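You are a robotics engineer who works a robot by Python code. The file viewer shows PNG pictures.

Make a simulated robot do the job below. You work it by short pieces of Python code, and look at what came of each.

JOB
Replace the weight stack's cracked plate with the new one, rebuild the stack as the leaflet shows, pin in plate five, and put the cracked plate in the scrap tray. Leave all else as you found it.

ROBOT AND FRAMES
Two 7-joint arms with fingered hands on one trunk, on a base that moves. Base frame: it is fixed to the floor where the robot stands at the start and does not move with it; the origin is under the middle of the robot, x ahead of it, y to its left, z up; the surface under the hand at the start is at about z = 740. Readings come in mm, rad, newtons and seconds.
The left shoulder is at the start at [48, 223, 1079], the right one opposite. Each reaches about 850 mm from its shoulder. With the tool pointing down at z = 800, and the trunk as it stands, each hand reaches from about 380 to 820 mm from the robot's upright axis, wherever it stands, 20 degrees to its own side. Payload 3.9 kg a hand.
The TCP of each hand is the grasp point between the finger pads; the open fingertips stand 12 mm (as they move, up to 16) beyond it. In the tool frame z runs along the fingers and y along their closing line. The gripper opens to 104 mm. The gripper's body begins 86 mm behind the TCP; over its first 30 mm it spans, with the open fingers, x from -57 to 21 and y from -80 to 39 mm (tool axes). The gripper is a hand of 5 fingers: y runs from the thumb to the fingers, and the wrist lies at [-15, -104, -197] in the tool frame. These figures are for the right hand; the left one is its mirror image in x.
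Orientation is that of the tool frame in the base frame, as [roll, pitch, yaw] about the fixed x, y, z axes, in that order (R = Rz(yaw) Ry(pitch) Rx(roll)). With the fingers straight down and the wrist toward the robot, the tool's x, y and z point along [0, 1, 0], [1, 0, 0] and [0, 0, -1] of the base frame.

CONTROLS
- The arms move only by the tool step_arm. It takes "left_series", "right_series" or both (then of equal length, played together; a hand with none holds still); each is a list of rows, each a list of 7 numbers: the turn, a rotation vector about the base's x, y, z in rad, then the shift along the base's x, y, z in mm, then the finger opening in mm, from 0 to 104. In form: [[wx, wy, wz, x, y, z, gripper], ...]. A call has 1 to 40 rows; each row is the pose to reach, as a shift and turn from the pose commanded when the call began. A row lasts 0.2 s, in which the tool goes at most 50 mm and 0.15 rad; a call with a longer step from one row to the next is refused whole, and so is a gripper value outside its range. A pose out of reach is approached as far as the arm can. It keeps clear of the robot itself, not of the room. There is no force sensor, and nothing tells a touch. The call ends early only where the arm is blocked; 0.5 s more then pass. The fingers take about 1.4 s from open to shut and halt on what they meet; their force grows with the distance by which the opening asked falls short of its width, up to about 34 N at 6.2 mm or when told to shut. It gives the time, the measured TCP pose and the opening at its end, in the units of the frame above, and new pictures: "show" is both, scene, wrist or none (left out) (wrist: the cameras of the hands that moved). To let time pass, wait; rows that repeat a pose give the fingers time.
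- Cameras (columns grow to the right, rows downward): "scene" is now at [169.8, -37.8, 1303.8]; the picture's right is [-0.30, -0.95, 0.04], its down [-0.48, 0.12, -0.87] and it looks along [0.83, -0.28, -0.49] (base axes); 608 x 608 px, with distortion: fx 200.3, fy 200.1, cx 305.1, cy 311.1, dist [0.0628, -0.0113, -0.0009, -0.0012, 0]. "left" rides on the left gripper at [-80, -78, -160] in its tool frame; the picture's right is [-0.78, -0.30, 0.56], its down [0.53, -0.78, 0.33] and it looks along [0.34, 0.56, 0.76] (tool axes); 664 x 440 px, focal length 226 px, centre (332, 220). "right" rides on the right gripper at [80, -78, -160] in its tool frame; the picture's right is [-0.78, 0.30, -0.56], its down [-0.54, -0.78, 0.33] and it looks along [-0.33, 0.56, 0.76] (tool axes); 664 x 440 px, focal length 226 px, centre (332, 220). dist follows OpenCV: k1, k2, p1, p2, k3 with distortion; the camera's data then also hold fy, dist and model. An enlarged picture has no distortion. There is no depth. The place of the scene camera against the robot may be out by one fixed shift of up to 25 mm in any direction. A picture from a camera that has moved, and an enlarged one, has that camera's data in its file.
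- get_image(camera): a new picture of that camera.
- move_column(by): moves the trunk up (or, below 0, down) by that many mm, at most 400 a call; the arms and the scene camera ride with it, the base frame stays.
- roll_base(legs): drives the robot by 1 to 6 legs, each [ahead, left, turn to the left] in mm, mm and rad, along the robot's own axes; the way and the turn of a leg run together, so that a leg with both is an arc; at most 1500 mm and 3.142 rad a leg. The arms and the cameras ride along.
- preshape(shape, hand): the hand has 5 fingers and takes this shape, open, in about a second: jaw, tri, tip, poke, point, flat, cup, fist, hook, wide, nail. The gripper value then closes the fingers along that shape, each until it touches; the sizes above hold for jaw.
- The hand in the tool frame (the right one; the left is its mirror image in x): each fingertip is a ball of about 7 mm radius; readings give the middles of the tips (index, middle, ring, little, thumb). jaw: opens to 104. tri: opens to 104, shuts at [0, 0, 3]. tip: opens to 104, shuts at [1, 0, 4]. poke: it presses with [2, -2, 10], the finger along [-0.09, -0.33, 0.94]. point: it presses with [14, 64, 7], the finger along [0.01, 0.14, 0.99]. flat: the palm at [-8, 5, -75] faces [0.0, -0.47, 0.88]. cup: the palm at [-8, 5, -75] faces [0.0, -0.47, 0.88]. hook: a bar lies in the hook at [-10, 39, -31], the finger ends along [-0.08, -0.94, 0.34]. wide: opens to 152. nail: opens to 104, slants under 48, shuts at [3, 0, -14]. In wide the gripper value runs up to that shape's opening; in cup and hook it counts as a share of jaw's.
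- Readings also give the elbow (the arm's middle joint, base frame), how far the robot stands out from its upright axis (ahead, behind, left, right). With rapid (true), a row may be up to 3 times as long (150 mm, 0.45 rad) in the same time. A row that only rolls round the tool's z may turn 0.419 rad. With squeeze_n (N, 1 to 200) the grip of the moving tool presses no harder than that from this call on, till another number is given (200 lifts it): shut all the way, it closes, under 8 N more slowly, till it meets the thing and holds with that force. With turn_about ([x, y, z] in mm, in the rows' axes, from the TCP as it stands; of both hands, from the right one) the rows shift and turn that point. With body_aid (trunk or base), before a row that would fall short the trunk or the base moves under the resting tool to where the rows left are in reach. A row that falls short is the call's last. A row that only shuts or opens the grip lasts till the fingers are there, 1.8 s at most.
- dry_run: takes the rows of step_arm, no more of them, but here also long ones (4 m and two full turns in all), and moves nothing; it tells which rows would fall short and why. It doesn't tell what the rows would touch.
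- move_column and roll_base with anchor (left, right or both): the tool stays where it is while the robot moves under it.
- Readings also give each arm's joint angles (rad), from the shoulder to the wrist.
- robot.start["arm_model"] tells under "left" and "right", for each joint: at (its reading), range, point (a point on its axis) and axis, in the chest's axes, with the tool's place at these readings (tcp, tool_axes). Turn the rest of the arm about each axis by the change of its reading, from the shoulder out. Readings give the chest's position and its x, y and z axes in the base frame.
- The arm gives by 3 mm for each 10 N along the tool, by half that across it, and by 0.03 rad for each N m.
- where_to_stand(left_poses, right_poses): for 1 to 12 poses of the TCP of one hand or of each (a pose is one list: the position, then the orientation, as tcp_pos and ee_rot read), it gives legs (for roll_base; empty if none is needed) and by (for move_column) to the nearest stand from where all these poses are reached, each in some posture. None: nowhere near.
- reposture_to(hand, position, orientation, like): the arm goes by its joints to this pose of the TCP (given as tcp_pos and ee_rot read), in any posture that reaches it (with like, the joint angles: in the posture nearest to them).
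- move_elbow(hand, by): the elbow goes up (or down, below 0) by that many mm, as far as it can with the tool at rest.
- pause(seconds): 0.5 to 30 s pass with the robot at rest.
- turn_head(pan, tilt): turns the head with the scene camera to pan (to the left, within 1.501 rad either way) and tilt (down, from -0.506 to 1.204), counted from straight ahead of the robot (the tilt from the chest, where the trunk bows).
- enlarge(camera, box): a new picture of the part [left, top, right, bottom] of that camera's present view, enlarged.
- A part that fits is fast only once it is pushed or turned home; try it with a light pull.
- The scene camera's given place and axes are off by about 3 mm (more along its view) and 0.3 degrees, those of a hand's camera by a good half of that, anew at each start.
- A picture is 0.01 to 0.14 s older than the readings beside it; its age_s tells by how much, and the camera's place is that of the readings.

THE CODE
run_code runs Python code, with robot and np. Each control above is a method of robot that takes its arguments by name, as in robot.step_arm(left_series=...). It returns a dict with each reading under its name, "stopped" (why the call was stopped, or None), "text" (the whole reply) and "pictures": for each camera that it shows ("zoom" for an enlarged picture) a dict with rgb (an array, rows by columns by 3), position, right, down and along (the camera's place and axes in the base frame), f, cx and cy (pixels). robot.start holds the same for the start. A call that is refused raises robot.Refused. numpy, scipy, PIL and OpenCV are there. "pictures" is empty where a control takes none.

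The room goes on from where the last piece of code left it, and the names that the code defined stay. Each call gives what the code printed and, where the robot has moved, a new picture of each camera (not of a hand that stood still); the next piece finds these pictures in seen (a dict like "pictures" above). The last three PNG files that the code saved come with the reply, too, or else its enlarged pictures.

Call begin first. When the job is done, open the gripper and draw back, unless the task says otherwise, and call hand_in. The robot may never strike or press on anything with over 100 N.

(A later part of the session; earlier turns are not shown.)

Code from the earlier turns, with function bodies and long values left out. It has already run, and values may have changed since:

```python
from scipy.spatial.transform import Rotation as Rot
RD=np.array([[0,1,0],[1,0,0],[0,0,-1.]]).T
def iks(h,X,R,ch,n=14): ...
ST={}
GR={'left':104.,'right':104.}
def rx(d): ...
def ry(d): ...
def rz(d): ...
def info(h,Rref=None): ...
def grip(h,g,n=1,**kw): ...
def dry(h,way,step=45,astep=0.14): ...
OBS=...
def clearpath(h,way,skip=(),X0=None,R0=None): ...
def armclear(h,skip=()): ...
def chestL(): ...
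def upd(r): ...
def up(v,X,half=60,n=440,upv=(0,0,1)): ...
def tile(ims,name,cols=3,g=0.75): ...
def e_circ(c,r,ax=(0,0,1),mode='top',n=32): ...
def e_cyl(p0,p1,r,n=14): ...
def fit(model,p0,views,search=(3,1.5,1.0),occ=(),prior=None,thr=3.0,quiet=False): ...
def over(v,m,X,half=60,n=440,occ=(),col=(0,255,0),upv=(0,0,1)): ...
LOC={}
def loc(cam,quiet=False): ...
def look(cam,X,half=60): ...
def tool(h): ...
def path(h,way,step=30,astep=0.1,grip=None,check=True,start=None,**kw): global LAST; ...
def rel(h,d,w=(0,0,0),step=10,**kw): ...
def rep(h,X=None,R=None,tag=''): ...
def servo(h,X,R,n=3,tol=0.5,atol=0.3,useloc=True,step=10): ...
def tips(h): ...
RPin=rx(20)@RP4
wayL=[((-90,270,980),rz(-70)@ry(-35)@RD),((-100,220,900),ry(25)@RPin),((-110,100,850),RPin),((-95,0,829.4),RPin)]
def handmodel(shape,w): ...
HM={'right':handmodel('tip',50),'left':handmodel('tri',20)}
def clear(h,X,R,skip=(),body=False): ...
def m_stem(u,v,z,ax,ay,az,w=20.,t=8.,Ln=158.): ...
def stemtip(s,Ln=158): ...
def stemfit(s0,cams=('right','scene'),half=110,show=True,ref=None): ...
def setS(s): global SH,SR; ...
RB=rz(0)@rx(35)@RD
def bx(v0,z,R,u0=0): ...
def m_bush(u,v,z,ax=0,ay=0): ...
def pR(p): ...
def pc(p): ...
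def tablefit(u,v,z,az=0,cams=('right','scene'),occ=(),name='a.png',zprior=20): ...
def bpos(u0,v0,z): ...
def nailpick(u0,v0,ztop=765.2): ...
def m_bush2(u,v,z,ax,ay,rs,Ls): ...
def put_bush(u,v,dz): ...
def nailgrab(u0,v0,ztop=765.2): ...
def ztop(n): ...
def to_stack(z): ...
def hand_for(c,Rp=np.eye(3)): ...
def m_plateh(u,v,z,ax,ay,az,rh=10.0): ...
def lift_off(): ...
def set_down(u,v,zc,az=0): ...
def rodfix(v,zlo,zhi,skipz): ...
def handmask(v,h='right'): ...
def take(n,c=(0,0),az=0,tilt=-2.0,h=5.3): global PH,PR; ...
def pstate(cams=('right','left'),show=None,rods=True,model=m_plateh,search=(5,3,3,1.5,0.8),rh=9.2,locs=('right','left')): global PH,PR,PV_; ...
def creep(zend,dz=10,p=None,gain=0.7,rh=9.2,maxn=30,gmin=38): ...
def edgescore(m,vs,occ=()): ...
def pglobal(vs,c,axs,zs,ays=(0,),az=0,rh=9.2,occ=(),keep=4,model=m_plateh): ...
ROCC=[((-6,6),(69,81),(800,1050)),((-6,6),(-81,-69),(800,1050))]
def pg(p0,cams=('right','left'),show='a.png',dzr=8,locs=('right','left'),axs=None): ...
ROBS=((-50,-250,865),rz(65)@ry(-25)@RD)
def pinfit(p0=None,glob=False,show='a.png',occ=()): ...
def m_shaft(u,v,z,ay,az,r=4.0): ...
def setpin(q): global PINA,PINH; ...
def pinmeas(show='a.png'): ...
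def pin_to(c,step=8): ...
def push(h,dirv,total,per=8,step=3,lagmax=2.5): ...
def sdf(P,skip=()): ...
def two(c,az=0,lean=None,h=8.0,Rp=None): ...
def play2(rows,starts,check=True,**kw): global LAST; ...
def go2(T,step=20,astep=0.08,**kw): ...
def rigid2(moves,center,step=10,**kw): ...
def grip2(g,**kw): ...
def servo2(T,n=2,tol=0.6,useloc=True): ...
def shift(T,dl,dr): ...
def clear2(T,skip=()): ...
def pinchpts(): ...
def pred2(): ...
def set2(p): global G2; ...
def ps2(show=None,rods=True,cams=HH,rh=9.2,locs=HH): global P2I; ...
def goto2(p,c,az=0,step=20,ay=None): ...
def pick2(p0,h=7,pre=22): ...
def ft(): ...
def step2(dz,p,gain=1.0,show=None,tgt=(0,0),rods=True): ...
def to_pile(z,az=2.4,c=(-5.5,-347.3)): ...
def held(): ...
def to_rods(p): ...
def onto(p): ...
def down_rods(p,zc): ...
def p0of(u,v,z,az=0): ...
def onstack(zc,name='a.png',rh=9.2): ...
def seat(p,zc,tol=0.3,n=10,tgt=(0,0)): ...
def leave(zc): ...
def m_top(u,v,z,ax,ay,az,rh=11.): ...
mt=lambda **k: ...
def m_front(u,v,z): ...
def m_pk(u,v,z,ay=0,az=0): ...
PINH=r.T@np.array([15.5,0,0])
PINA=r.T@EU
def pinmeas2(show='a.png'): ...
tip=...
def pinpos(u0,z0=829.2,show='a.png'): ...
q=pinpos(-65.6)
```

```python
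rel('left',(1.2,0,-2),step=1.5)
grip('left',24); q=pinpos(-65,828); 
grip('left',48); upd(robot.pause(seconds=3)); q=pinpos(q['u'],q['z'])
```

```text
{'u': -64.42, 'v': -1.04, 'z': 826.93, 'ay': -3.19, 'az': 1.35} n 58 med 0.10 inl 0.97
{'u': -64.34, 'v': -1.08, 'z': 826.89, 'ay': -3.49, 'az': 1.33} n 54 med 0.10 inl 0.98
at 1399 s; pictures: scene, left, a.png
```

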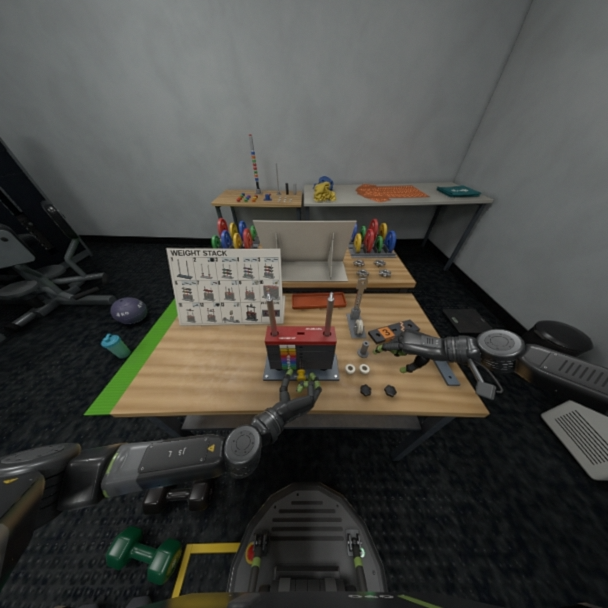

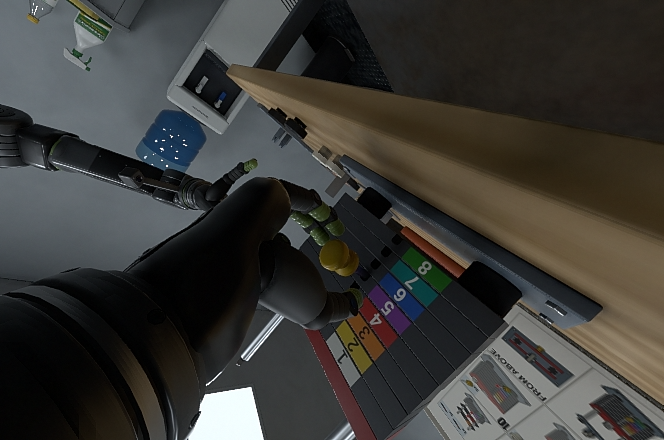

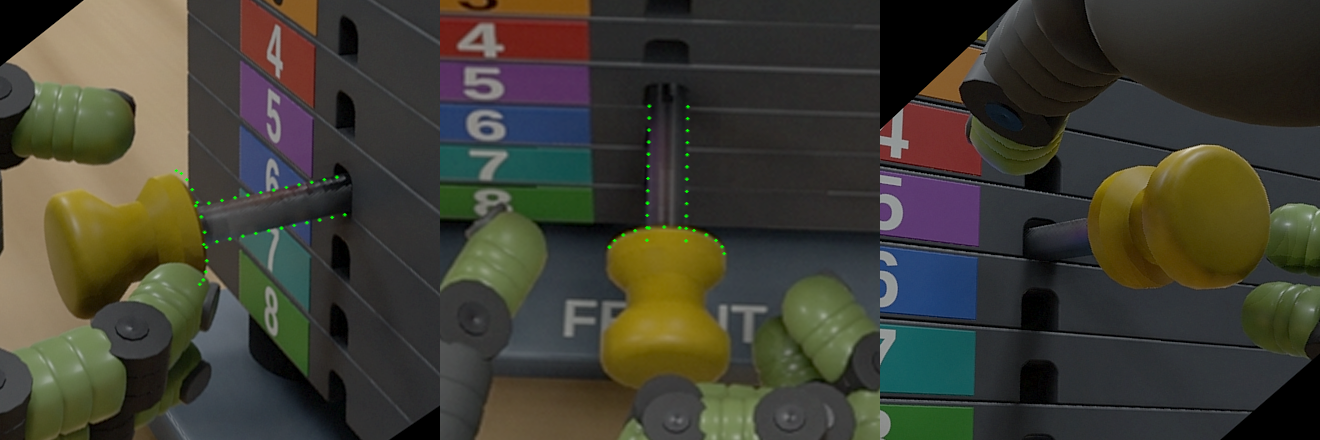

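```python
OBS['pin']=((-92,-29),(-15,15),(810,843))
rel('left',(-45,0,0),step=10)
TL=shift(two((0,0,913),0),np.array([-10,120,40]),np.zeros(3))['left']
wl=[((-135,40,840),RPin),((-120,130,860),RPin),wayL[1],wayL[0],TL]
print(clearpath('left',wl)); ok=path('left',wl,step=30); info('left')
wr=[(np.array(ROBS[0],float)+[0,-20,80],ROBS[1]),((0,-260,1000),RD)]
print(clearpath('right',wr)); path('right',wr,step=30)
upd(robot.preshape(shape='tri',hand='right')); GR['right']=104; print(grip('right',44)); HM['right']=handmodel('tri',44)
XS=np.array([240.5,-224.5,917.5])
dry('right',[(XS+[0,0,70],RD),(XS,RD),(XS+[0,0,190],RD),((120,-120,1110),RD),((0,0,1110),RD),((0,0,936),RD)])
print([clear('right',(0,0,z),RD) for z in (1100,1050,1000,960,937)])
```

```text
(24, 'pin', (9, 32, 4))
left pos [-10.  211.7 957.5] rot [-21.6   0.1  -0.1] grip 46.1 elbow [-335.  500. 1156.] q [1.56, 1.23, -1.6, 2.04, 1.2, -0.83, 1.07] t 1409.0
(85, 'kL', (0, -42, 4))
43.1
every row is in reach
right fingertips at the last pose, as now bent (base frame): [[569.0, -200.0, 933.0], [561.0, -216.0, 933.0], [522.0, -218.0, 992.0], [517.0, -228.0, 998.0], [511.0, -186.0, 934.0]]
[(62, 'rodR', (-10, 29, 4)), (33, 'rodR', (-40, 2, -48)), (16, 'rodR', (-47, 20, -69)), (11, 'rodR', (-38, 12, -92)), (4, 'stack', (0, -29, 4))]
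at 1416 s; pictures: scene, right, left
```

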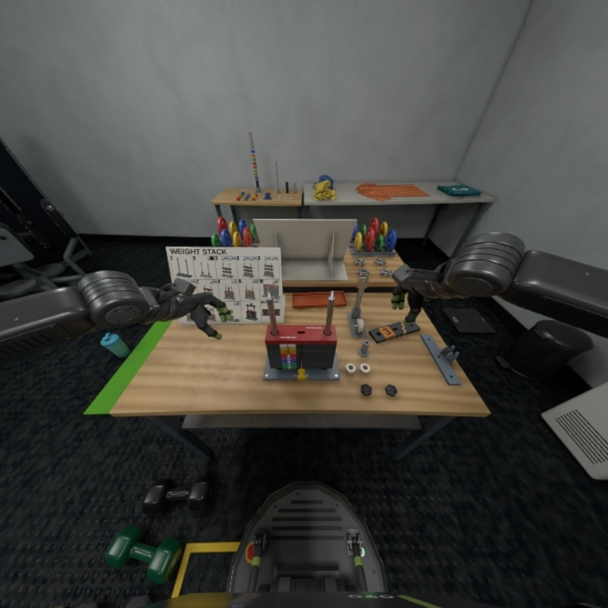

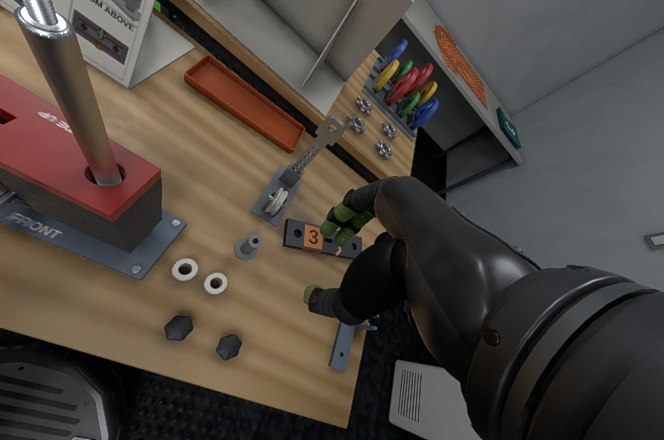

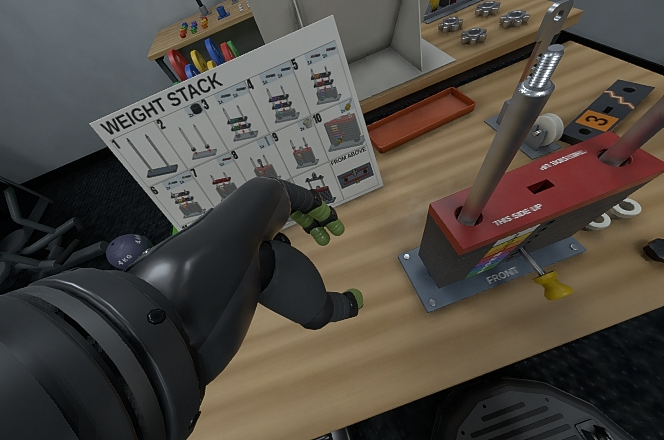

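```python
wr=[((120,-260,1010),RD),(XS+[0,0,75],RD)]
print(clearpath('right',wr)); path('right',wr,step=25); print(armclear('right')); info('right')
loc('right'); loc('left')
vs=[look(k,(240.5,-224.5,860),95) for k in('right','scene','left')]
occS=[((225,256),(-242,-207),(740,803))]
s=fit(m_stem,dict(u=240.5,v=-224.5,z=902,ax=0,ay=0,az=0),vs,search=(4,2.5,1),occ=occS,prior=dict(z=1,az=3))
tile([over(v,m_stem(**s),(240.5,-224.5,870),85,440,occS) for v in vs],'a.png',3)
```

```text
(37, 'stem', (9, 29, 4))
(171, 'rodR')
right pos [ 239.9 -225.7  995. ] rot [ 0.2 -0.  -0.2] grip 43.1 elbow [-151. -346. 1161.] q [1.58, 0.37, -1.37, 0.8, 1.14, -1.09, 0.47] t 1418.9
loc right n 19 e 0.51 sd [0.7 0.6 0.7] tcp [ 239.2 -225.2  994.8] vs reading [-0.7  0.5 -0.2]
loc left n 126 e 0.50 sd [0.1 0.2 0.1] tcp [-10.4 211.1 957.7] vs reading [-0.4 -0.5  0.3]
{'u': 239.53, 'v': -223.61, 'z': 904.24, 'ax': -0.39, 'ay': -1.14, 'az': 0.03} n 356 med 0.37 inl 0.57
at 1419 s; pictures: scene, right, a.png
```

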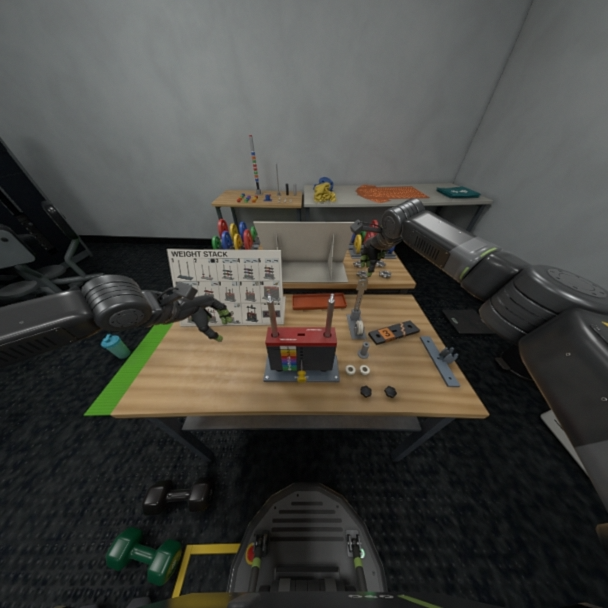

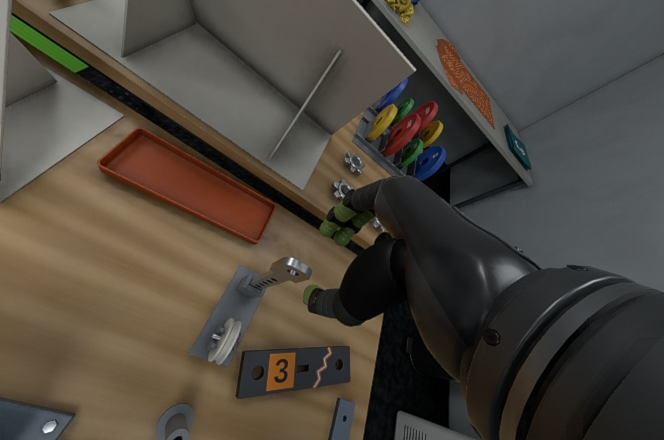

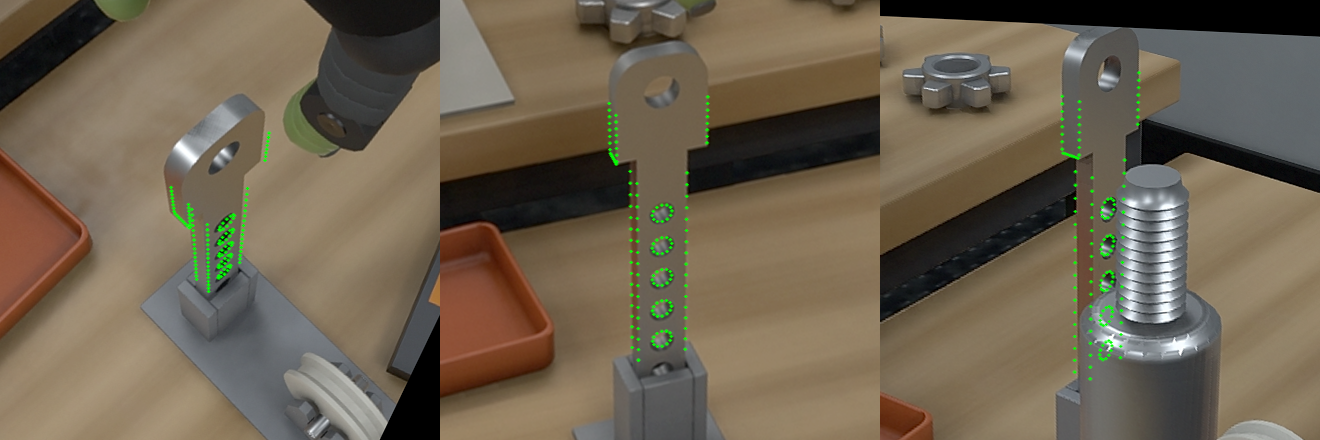

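```python
XS=np.array([239.0,-223.5,919.5])
path('right',[(XS+[0,0,20],RD)],step=15); loc('right')
v=look('right',(239.5,-223.6,900),50)
s2=fit(m_stem,s,[v],search=(2.5,1.5,0.8),occ=occS,prior=dict(z=.1,az=.3,ax=.2,ay=.2))
XS=np.array([s2['u']-0.2,s2['v'],s2['z']+15.5])
path('right',[(XS,RD)],step=8); servo('right',XS,RD,n=1,tol=0.8); print(tips('right')[[0,1,4]])
print(grip('right',0,squeeze_n=200),np.array(ST['right_fingertips'])[[0,1,4]])
loc('right',True); setS(s2)
ok=push('right',(0,0,1),30,per=15,step=5)
s,tip,vs=stemfit(None,cams=('right','scene','left'),show=False)
tile([over(v,m_stem(**s),pc(s)+[0,0,-30],85,440,occS) for v in vs],'a.png',3)
```

```text
loc right n 9 e 0.83 sd [0.4 0.4 0.5] tcp [ 239.3 -224.2  937.3] vs reading [-0.4 -2.  -1. ]
{'u': 239.6, 'v': -224.36, 'z': 904.24, 'ax': -0.22, 'ay': 0.02, 'az': 0.08} n 137 med 0.08 inl 0.89
servo1 right at [ 238.8 -224.6  918.6] err [-0.6 -0.3 -1.1] rot [0.12, -0.49, 0.21] grip 43.1
[[ 268.  -215.7  915.4]
 [ 267.9 -233.7  914.7]
 [ 209.  -225.1  915.1]]
0.3 [[ 8.   6.8  4.4]
 [-9.4  7.   3.8]
 [ 0.1 -8.4  2.5]]
  15 lag -0.4 [ 240.1 -223.6  934.1] 0.0
  30 lag -0.6 [ 238.9 -223.8  949.3] 0.0
{'u': 235.47, 'v': -223.25, 'z': 936.01, 'ax': -0.69, 'ay': -1.23, 'az': -1.7} n 539 med 0.31 inl 0.75
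tip [ 238.8 -225.3  778.1]
at 1427 s; pictures: scene, right, a.png
```

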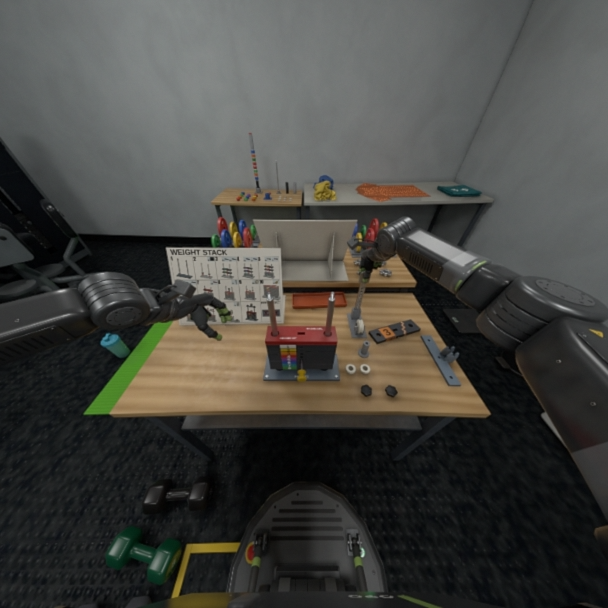

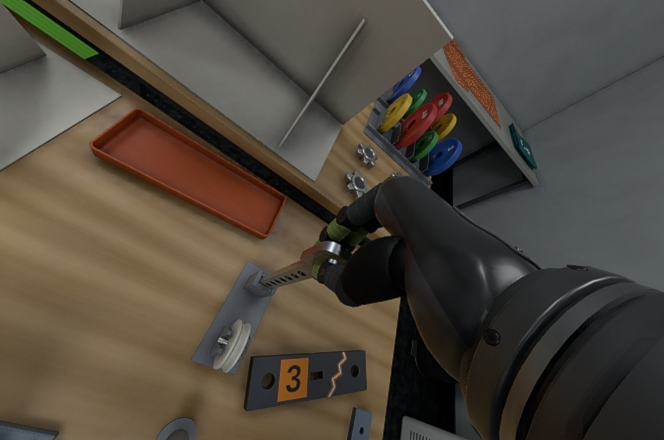

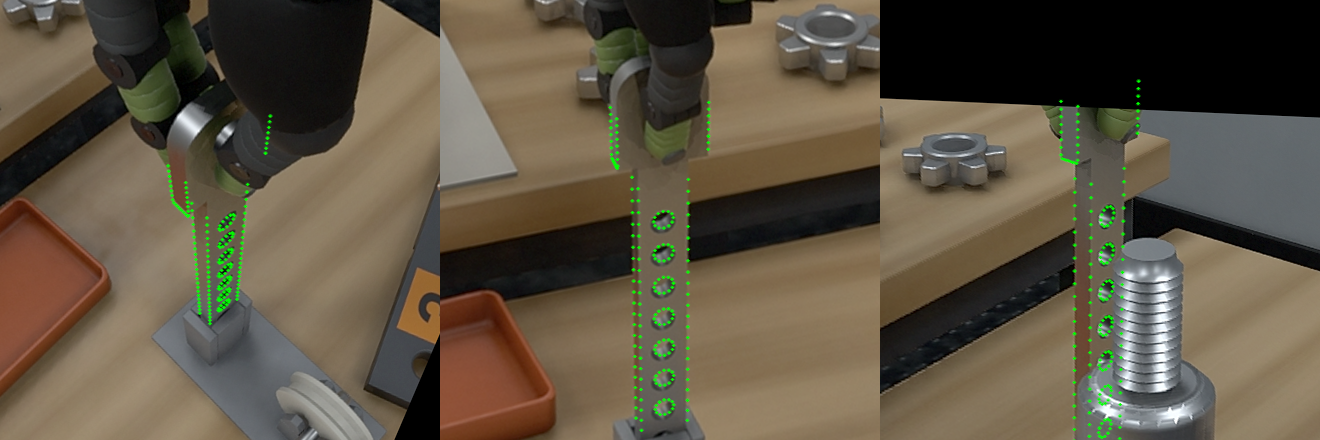

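```python
setS(s)
ok=push('right',(0,0,1),40,per=20,step=8)
wr=[((230,-215,1060),RD),((110,-60,1112),RD),((60,0,1112),RD),((2,0,1112),RD)]
print(clearpath('right',wr)); path('right',wr,step=22); print(armclear('right'))
def smeas(name='a.png',half=95):
    loc('right',True); x,r=tool('right'); c=x+r@SH; a=Rot.from_matrix(r@SR).as_euler('xyz',degrees=True)
    lo=max(c[2]-158,921); mid=np.array([c[0],c[1],(c[2]+lo)/2+5]); hf=max(45,(c[2]-lo)/2+22)
    vs=[look(k,mid,hf) for k in('right','scene','left')]; occ=[((-29,29),(-100,100),(740,921))]+list(ROCC)
    s0=dict(u=c[0],v=c[1],z=c[2],ax=a[0],ay=a[1],az=a[2]); best=[]
    for dx,dy in((0,0),(1.5,0),(-1.5,0),(0,1.5),(0,-1.5)):
        s=fit(m_stem,dict(s0,ax=a[0]+dx,ay=a[1]+dy),vs,search=(3,2,1,0.8),occ=occ,prior=dict(az=2),quiet=True); best.append((float(edgescore(m_stem(**s),vs,occ)),s))
    sc,s=max(best,key=lambda b:b[0]); setS(s); tip=stemtip(s)
    print('t%.0f'%ST['clock'],{k:round(v,1) for k,v in s.items()},round(sc),'tip',tip,'in hand',SH)
    X=np.array([tip[0],tip[1],max(tip[2],921)+12]) 
    tile([over(v,m_stem(**s),X,45,440,occ) for v in vs],name,3); return s,tip
loc('left'); s,tip=smeas()
```

```text
20 lag 1.2 [ 239.5 -223.6  968.1] 0.0
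  40 lag 0.8 [ 239.6 -223.8  988.5] 0.0
(44, 'stem', (9, 29, 4))
(188, 'rodR')
loc left n 141 e 0.44 sd [0.1 0.2 0.1] tcp [ -9.9 211.4 957.5] vs reading [-0.3 -0.6  0.5]
t1434 {'u': 0.5, 'v': 0.4, 'z': 1102.9, 'ax': 0.1, 'ay': 2.3, 'az': -0.0} 7417 tip [ -6.    0.8 945. ] in hand [ 0.4 -2.3  9.1]
at 1434 s; pictures: scene, right, a.png
```

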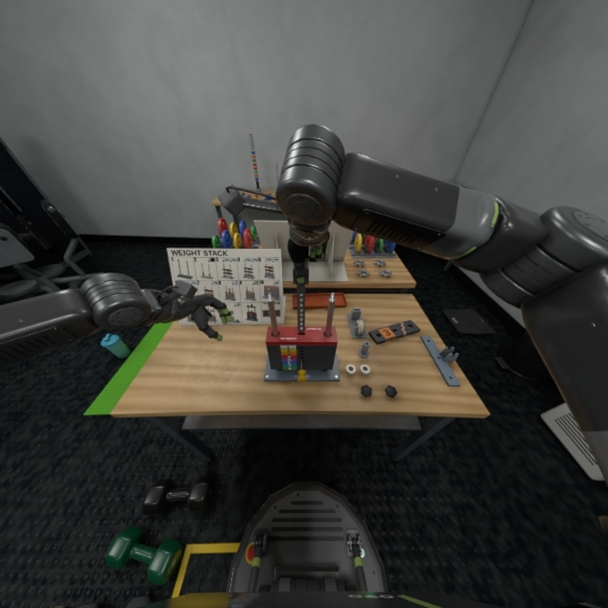

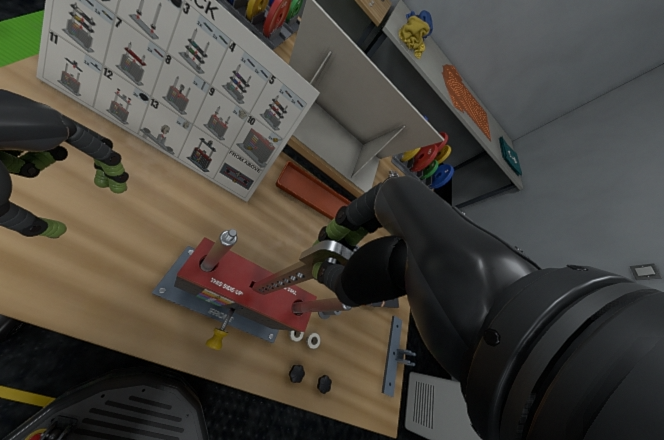

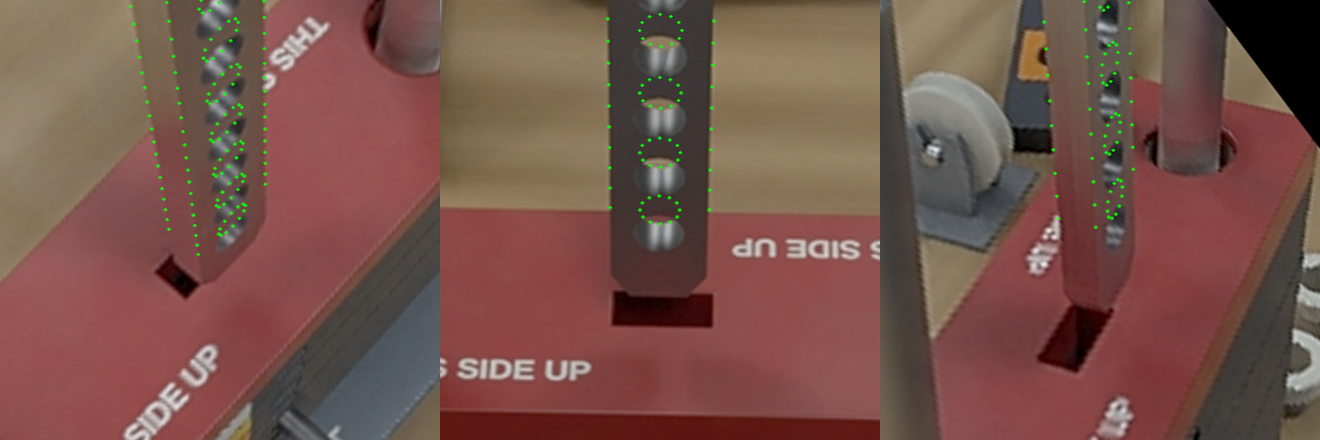

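```python
def smeas(name='a.png',dzs=(0,)):
    loc('right',True); x,r=tool('right'); c=x+r@SH; a=Rot.from_matrix(r@SR).as_euler('xyz',degrees=True)
    lo=max(c[2]-158,921); mid=np.array([c[0],c[1],(c[2]+lo)/2+5]); hf=max(45,(c[2]-lo)/2+22)
    vs=[look(k,mid,hf) for k in('right','scene','left')]; occ=[((-29,29),(-100,100),(740,921))]+list(ROCC)
    s0=dict(u=c[0],v=c[1],z=c[2],ax=a[0],ay=a[1],az=a[2]); best=[]
    for dx,dy,dz in [(0,0,d) for d in dzs]+[(1,0,0),(-1,0,0),(0,1,0),(0,-1,0)]:
        s=fit(m_stem,dict(s0,ax=a[0]+dx,ay=a[1]+dy,z=c[2]+dz),vs,search=(2,1,0.8),occ=occ,prior=dict(az=2),quiet=True); best.append((float(edgescore(m_stem(**s),vs,occ)),s))
    sc,s=max(best,key=lambda b:b[0]); setS(s); tip=stemtip(s)
    print('t%.0f'%ST['clock'],{k:round(v,1) for k,v in s.items()},round(sc),'tip',tip,'in hand',SH)
    X=np.array([tip[0],tip[1],max(tip[2],921)+12]) 
    tile([over(v,m_stem(**s),X,45,440,occ) for v in vs],name,3); return s,tip
s,tip=smeas(dzs=(-9,-7,-5,-3,0))
def stem_to(ztip,step=5):
    r=SR.T; X=np.array([0.1,0,ztip+158])-r@SH
    return path('right',[(X,r)],step=step,astep=0.03)
if abs(tip[2]-938)<4:
    stem_to(928); s,tip=smeas(dzs=(-2,0))
```

```text
t1434 {'u': 0.3, 'v': 0.4, 'z': 1097.3, 'ax': 0.2, 'ay': 2.5, 'az': -0.3} 10552 tip [ -6.5   1.1 939.5] in hand [ 0.4 -2.4 14.7]
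t1436 {'u': -1.4, 'v': -0.9, 'z': 1086.8, 'ax': -0.1, 'ay': 0.5, 'az': -0.4} 11443 tip [ -2.8  -1.2 928.8] in hand [ 0.5 -2.8 14.2]
at 1436 s; pictures: scene, right, a.png
```

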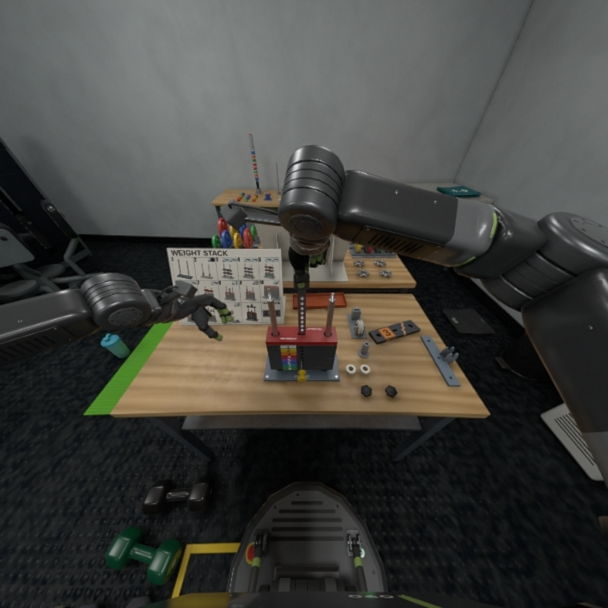

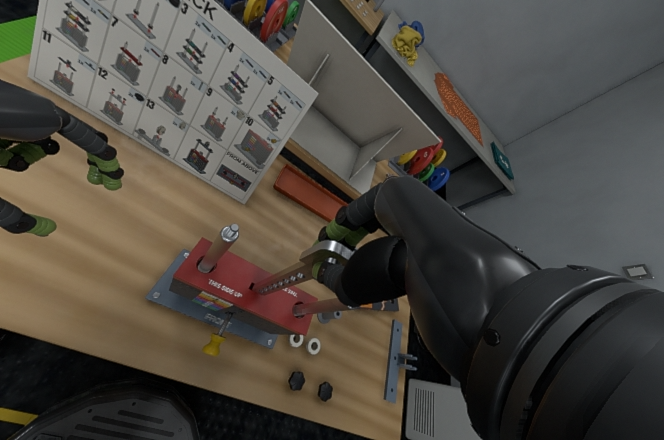

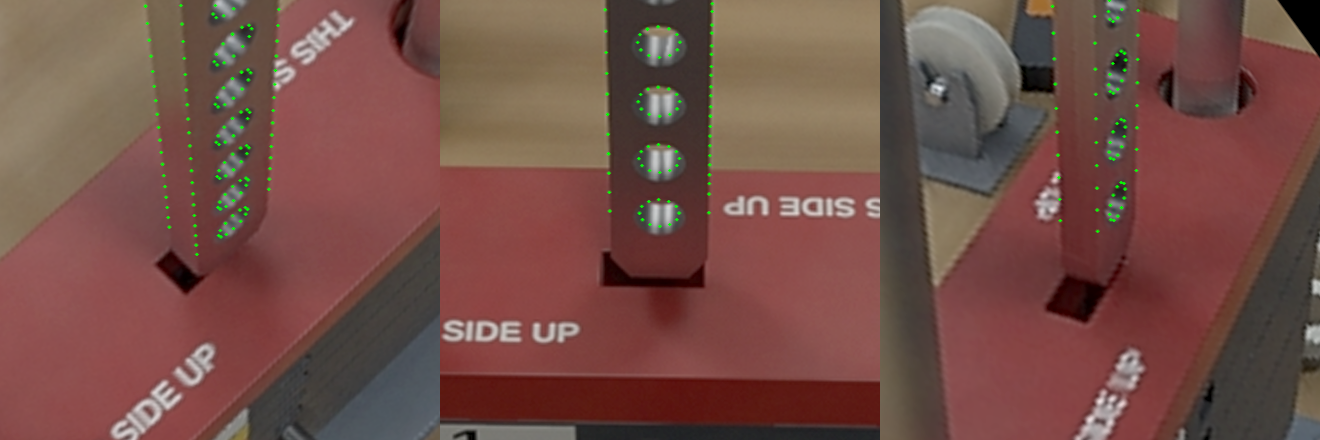

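```python
for i in range(3):
    rel('right',(0.1-tip[0],0.1-tip[1],925-tip[2]),step=2); s,tip=smeas()
    if max(abs(tip[0]-0.1),abs(tip[1]-0.1))<0.8: break
if max(abs(tip[0]-0.1),abs(tip[1]-0.1))<1.3:
    z0=s['z']; rel('right',((0.1-s['u'])*0.5,(0.1-s['v'])*0.5,-16),step=3); s,tip=smeas(dzs=(0,3,6)); print('went',z0-s['z'])
```

```text
t1437 {'u': 1.9, 'v': 0.1, 'z': 1082.8, 'ax': -0.1, 'ay': 0.5, 'az': -0.5} 11658 tip [  0.4  -0.2 924.8] in hand [ 0.3 -2.7 14.4]
t1438 {'u': 1.0, 'v': -0.0, 'z': 1067.6, 'ax': 0.1, 'ay': 0.5, 'az': -0.4} 11862 tip [ -0.3   0.2 909.6] in hand [ 0.4 -2.8 14.4]
went 15.180982040836625
at 1438 s; pictures: scene, right, a.png
```

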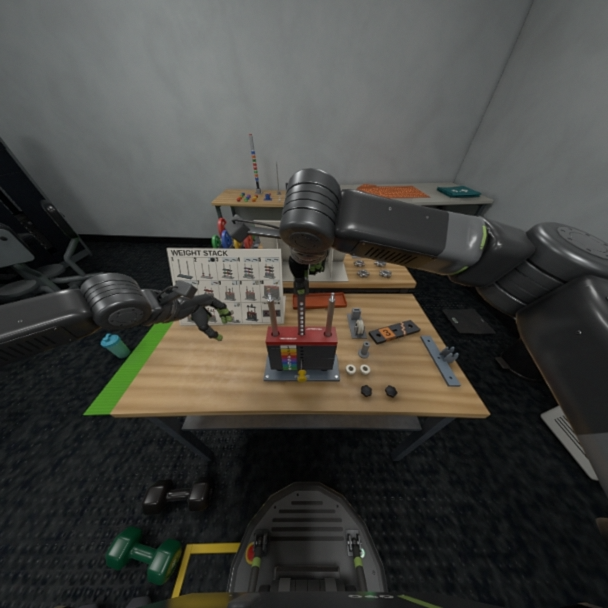

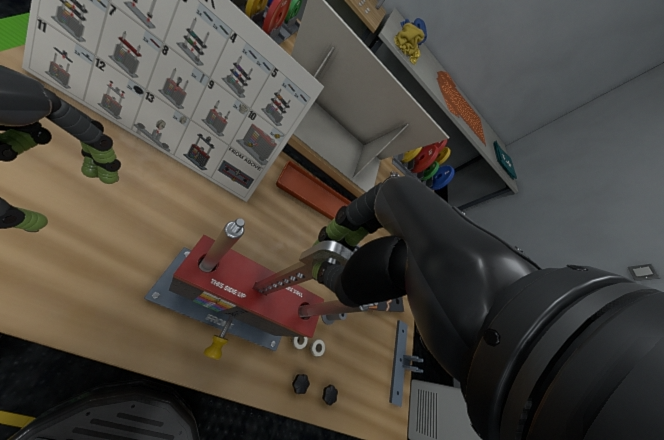

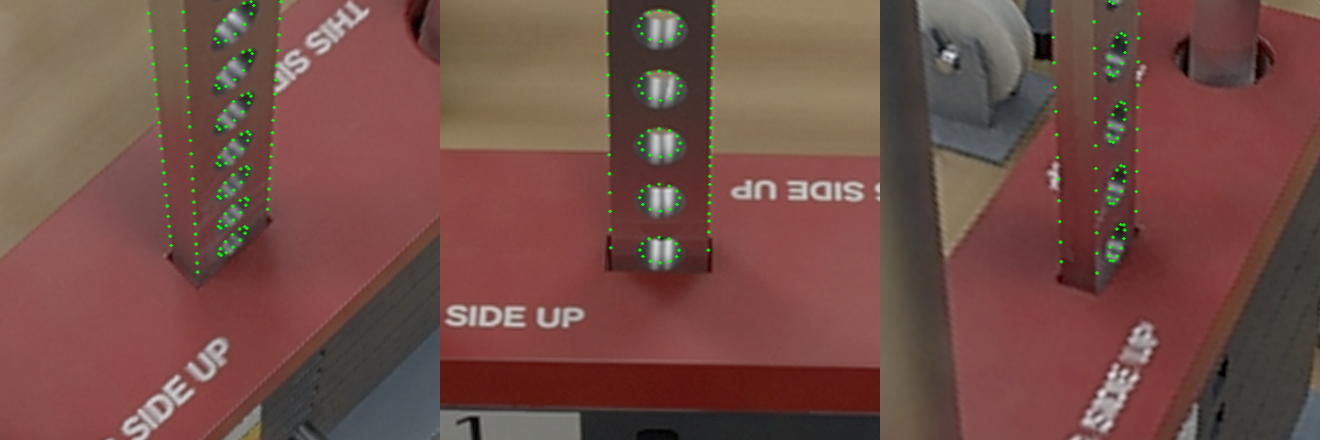

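```python
while s['z']>960:
    z0=s['z']; dz=min(20,z0-955)
    rel('right',((0.1-s['u'])*0.6,(0.0-s['v'])*0.6,-dz),step=4); s,tip=smeas(dzs=(0,3)); lag=dz-(z0-s['z'])
    if lag>2.5 or abs(s['ax'])>1.5 or abs(s['ay'])>1.5: print('lag',lag); break
print(armclear('right')); rep('right'); print(clear('right',*tool('right'),skip=('stack',)))
```

```text
t1440 {'u': 0.4, 'v': 0.8, 'z': 1046.8, 'ax': 0.1, 'ay': 0.5, 'az': -0.5} 10771 tip [ -0.9   0.9 888.8] in hand [ 0.3 -2.8 14.2]
t1441 {'u': -0.2, 'v': 1.2, 'z': 1027.8, 'ax': -0.2, 'ay': 0.3, 'az': -0.4} 9268 tip [ -1.    0.6 869.9] in hand [ 0.3 -2.8 14. ]
t1443 {'u': 0.1, 'v': -0.7, 'z': 1007.7, 'ax': 0.1, 'ay': 0.4, 'az': -0.5} 7236 tip [ -0.9  -0.3 849.7] in hand [ 0.4 -2.9 13.8]
t1444 {'u': -0.1, 'v': -0.3, 'z': 986.6, 'ax': -0.2, 'ay': 0.2, 'az': -0.3} 5708 tip [ -0.7  -0.9 828.6] in hand [ 0.3 -2.8 14.6]
t1446 {'u': -0.1, 'v': 0.1, 'z': 968.0, 'ax': -0.3, 'ay': 0.1, 'az': -0.5} 4207 tip [ -0.4  -0.9 810. ] in hand [ 0.2 -2.8 14.5]
t1447 {'u': -0.1, 'v': -0.8, 'z': 954.6, 'ax': 0.3, 'ay': 0.1, 'az': -0.6} 2911 tip [ -0.4   0.1 796.6] in hand [ 0.4 -2.9 14.5]
(89, 'rodR')
 right at [  2.2  -1.1 969.2]  rot [-0.02, -2.25, 0.22] grip 0.0
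(9, 'rodR', (-38, 12, -92))
at 1447 s; pictures: scene, right, a.png
```

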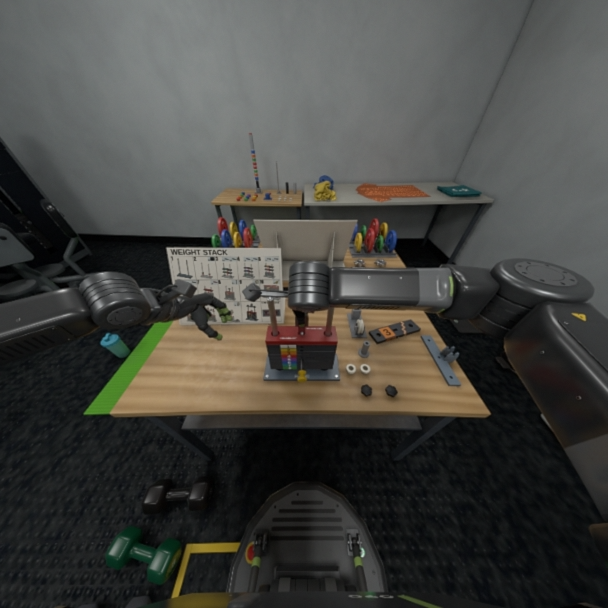

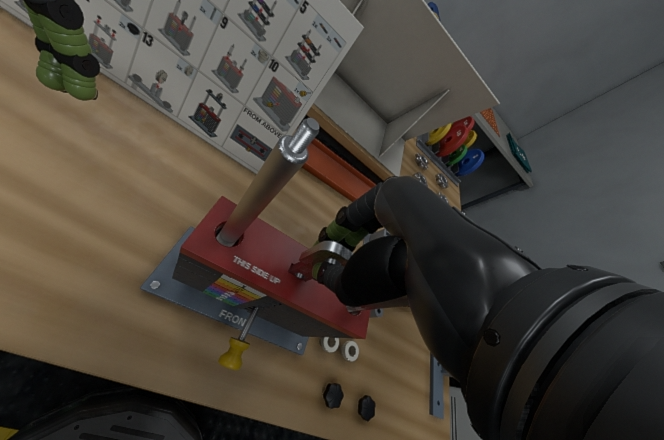

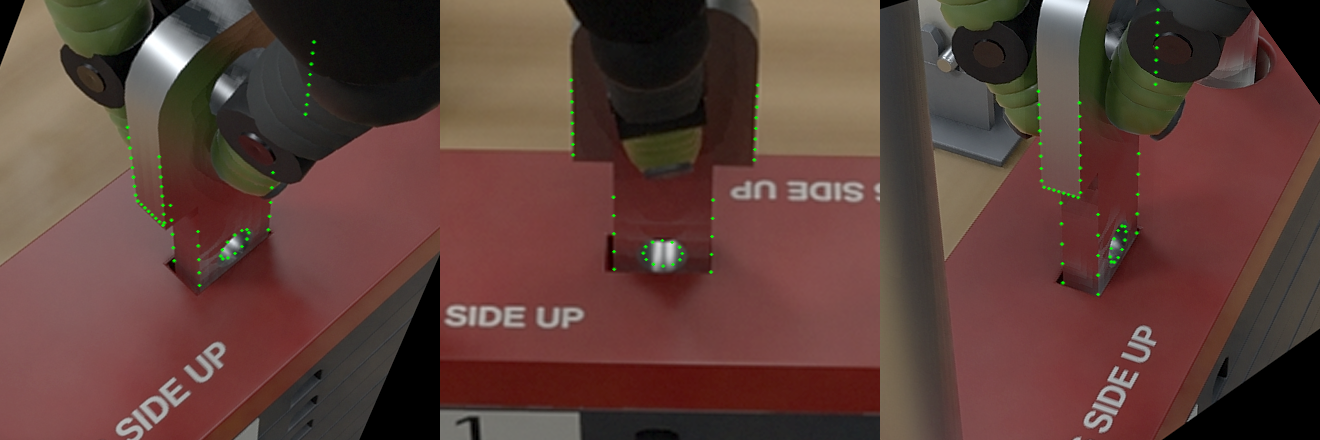

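```python
rel('right',(0,0.8,-20),step=4); s,tip=smeas()
dz=s['z']-921.0
if 10<dz<17:
    rel('right',(0.1-s['u'],0.0-s['v'],-(dz-2)),step=3); rep('right')
    rel('right',(0,0,-2.6),step=1.3); loc('right',True); rep('right'); print('shoulder',tool('right')[0]+tool('right')[1]@SH)
    print(grip('right',36))
    way=[((0,2,960),RD),((0,2,1100),RD)]; print(clearpath('right',way,skip=('stack',))); path('right',way,step=15)
    loc('right',True); vs=[look(k,(0,0,940),45) for k in('right','scene','left')]; occ=[((-29,29),(-100,100),(740,921))]+list(ROCC)
    s=fit(m_stem,dict(u=0,v=0,z=921,ax=0,ay=0,az=0),vs,search=(2,1,0.8),occ=occ,prior=dict(ax=.5,ay=.5))
    tile([over(v,m_stem(**s),(0,0,940),45,440,occ) for v in vs],'a.png',3)
```

```text
t1449 {'u': -0.2, 'v': 0.7, 'z': 934.8, 'ax': 0.5, 'ay': 1.1, 'az': 0.4} 1557 tip [ -3.1   2.  776.8] in hand [ 0.5 -3.1 14.6]
 right at [  2.1   0.5 937.6]  rot [-0.13, -2.12, 0.26] grip 0.0
 right at [  2.9  -0.1 937.7]  rot [-0.07, -2.26, 0.2] grip 0.0
shoulder [  0.4   0.4 922.9]
36.0
(12, 'rodR', (-38, 12, -92))
{'u': 0.14, 'v': -0.04, 'z': 921.48, 'ax': 0.03, 'ay': -0.05, 'az': -0.16} n 76 med 0.02 inl 0.97
at 1455 s; pictures: scene, right, a.png
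```

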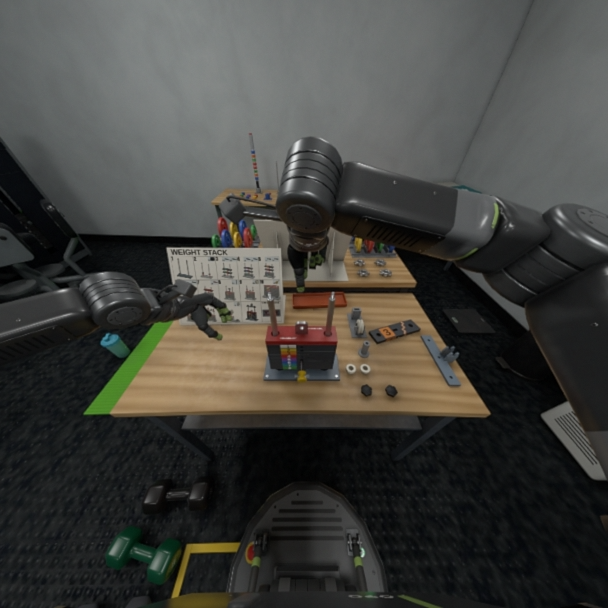

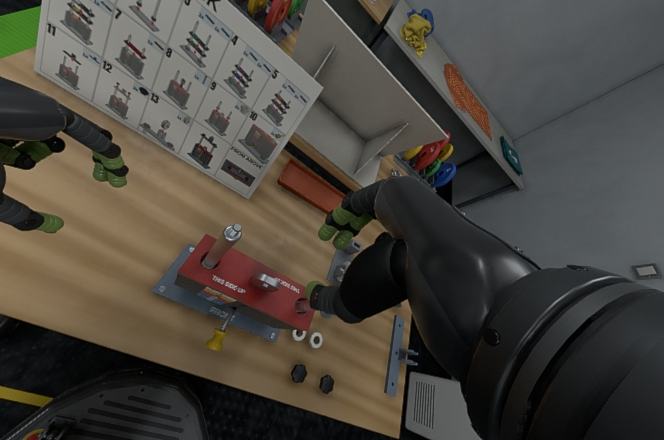

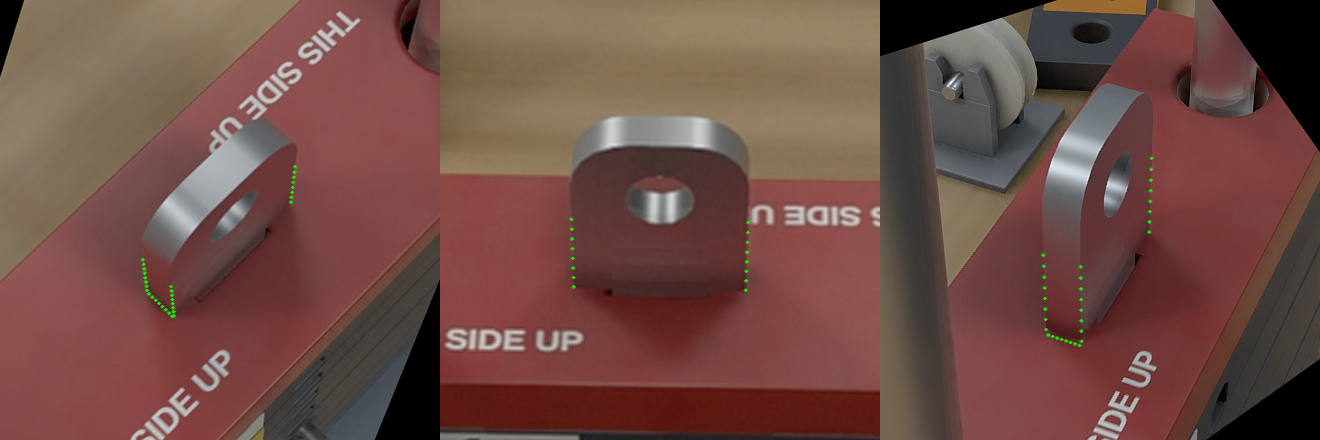

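```python
OBS.pop('stem',None); OBS['eye']=((-4,4),(-18,18),(921,966))
way=[((-20,-100,1120),RD),((-30,-200,1080),RB),(bx(-209,830,RB,-15),RB)]
print(clearpath('right',way)); path('right',way[:2],step=30)
upd(robot.preshape(shape='tip',hand='right')); GR['right']=104; print(grip('right',52)); HM['right']=handmodel('tip',52)
path('right',way[2:],step=30); print(armclear('right'))
print(clear('right',bx(-209.2,760.5,RB,-15.2),RB,skip=('bR',)))
path('right',[(bx(-209,790,RB,-15),RB)],step=15)
loc('right'); b,v=bpos(-15.2,-209.2,764.5)
tile([over(v,m_bush(b[0],b[1],764.5),(b[0],b[1],760),35,440)],'a.png',1)
for yaw in (-45,-60,-75):
    R=rz(yaw)@RB; print(yaw,[clear('right',bx(75,z,R),R,skip=('stack',)) for z in (1085,1000,945,931)],[round(s_[1],2) for z in (1085,935) for s_ in iks('right',bx(75,z,R),R,chestL(),n=6)[:1]])
```

```text
(35, 'rodR', (-10, 29, 4))
51.5
(173, 'kL')
(10, 'kR', (0, -36, -5))
loc right n 19 e 0.55 sd [0.1 0.2 0.2] tcp [ -13.9 -210.8  793.8] vs reading [-0.6 -1.1  1. ]
{'u': -15.38, 'v': -210.42} n 60 med 0.07 inl 0.98
-45 [(23, 'rodL', (0, -33, 4)), (13, 'rodL', (-9, 5, -33)), (2, 'eye', (-30, 30, -42)), (2, 'eye', (-30, 30, -42))] [0.44, 0.37]
-60 [(23, 'rodL', (0, -33, 4)), (13, 'rodL', (-9, 5, -33)), (7, 'eye', (-11, 32, -35)), (3, 'eye', (5, 41, -46))] [0.3, 0.23]
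-75 [(23, 'rodL', (0, -33, 4)), (13, 'rodL', (-9, 5, -33)), (7, 'eye', (2, 40, -22)), (4, 'eye', (3, 41, -33))] [0.12]
at 1465 s; pictures: scene, right, a.png
```

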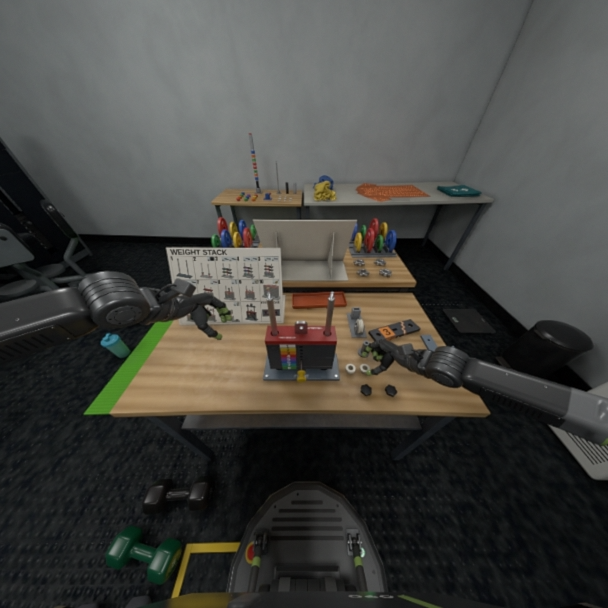

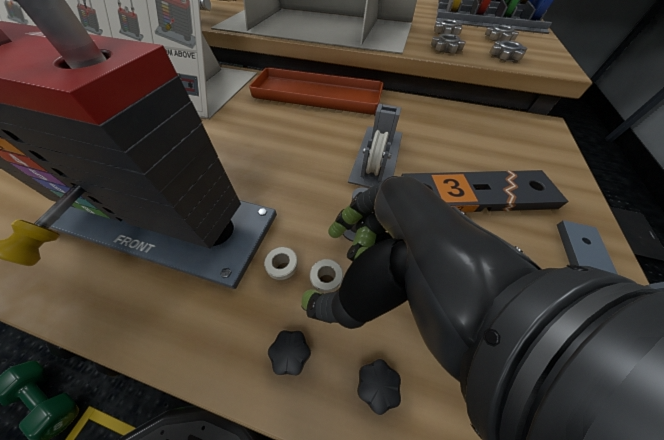

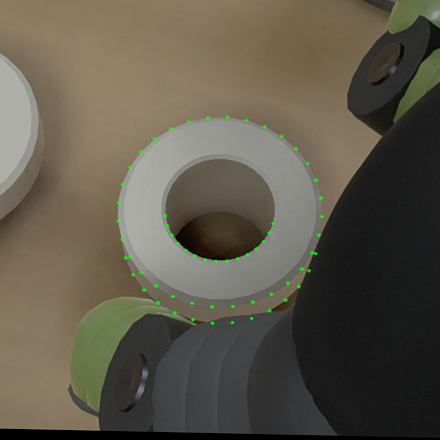

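```python
BH={};BR={}
def bset(h,q):
    x,r=tool(h); BH[h]=r.T@(pc(q)-x); BR[h]=r.T@ry(q['ay'])@rx(q['ax'])
def bpred(h):
    x,r=tool(h); c=x+r@BH[h]; n=r@BR[h][:,2]; return dict(u=c[0],v=c[1],z=c[2],ax=np.degrees(-np.arcsin(n[1])),ay=np.degrees(np.arctan2(n[0],n[2])))
mb=lambda **k:m_bush2(**k,rs=10.5,Ls=24)
def bmeas(h,cams,name='a.png',rod=False,starts=((0,0,0),(0,5,0),(0,-5,0),(0,0,5),(0,0,-5),(2,0,0),(-2,0,0))):
    loc(h,True); q0=bpred(h); c=pc(q0)-[0,0,8]; vs=[look(k,c,38) for k in cams]; occ=list(ROCC)+[((-29,29),(-100,100),(740,921))]
    best=[]
    for dz,dx,dy in starts:
        q=fit(mb,dict(q0,z=q0['z']+dz,ax=q0['ax']+dx,ay=q0['ay']+dy),vs,search=(2.5,1.5,0.8),occ=occ,quiet=True); best.append((float(edgescore(mb(**q),vs,occ)),q))
    sc,q=max(best,key=lambda b:b[0]); bset(h,q); pin=tool(h)[0]+3.6*tool(h)[1][:,2]
    print('t%.0f'%ST['clock'],{k:round(v,1) for k,v in q.items()},round(sc),'pinch rel top',pin-pc(q),ST[h+'_grip_width'])
    tile([over(v,mb(**q),c,38,400,occ) for v in vs],name,len(vs)); return q
def bpick(h,b,R,zc=760.8,sq=10):
    X=bx(b[1],zc,R,b[0]); path(h,[(X+[0,0,10],R)],step=10); servo(h,X+[0,0,10],R,n=1,tol=0.7)
    v=look(h,(b[0],b[1],760),35); f=fit(lambda u,v:m_bush(u,v,764.5),dict(u=b[0],v=b[1]),[v],search=(3,1.5,0.8)); b=np.array([f['u'],f['v']])
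    X=bx(b[1],zc,R,b[0]); path(h,[(X,R)],step=4); servo(h,X,R,n=2,tol=0.6)
    print(grip(h,0,squeeze_n=sq)); bset(h,dict(u=b[0],v=b[1],z=764.5,ax=0,ay=0))
    rel(h,(0,0,30),step=6)
bpick('right',b,RB); q=bmeas('right',('right','scene'))
```

```text
servo0 right at [ -15.8 -211.9  773.2] err [-0.4  0.6 -0.6] rot [0.2, -0.27, 0.17] grip 51.5
{'u': -15.5, 'v': -210.25} n 60 med 0.09 inl 0.95
servo0 right at [ -15.4 -212.   764.3] err [0.1 0.3 0.5] rot [-0.26, 0.26, 0.14] grip 51.5
29.0
t1470 {'u': -15.7, 'v': -210.5, 'z': 793.7, 'ax': 0.3, 'ay': -2.0} 3527 pinch rel top [ 1.2 -0.6 -1.9] 26.9
at 1470 s; pictures: scene, right, a.png
```

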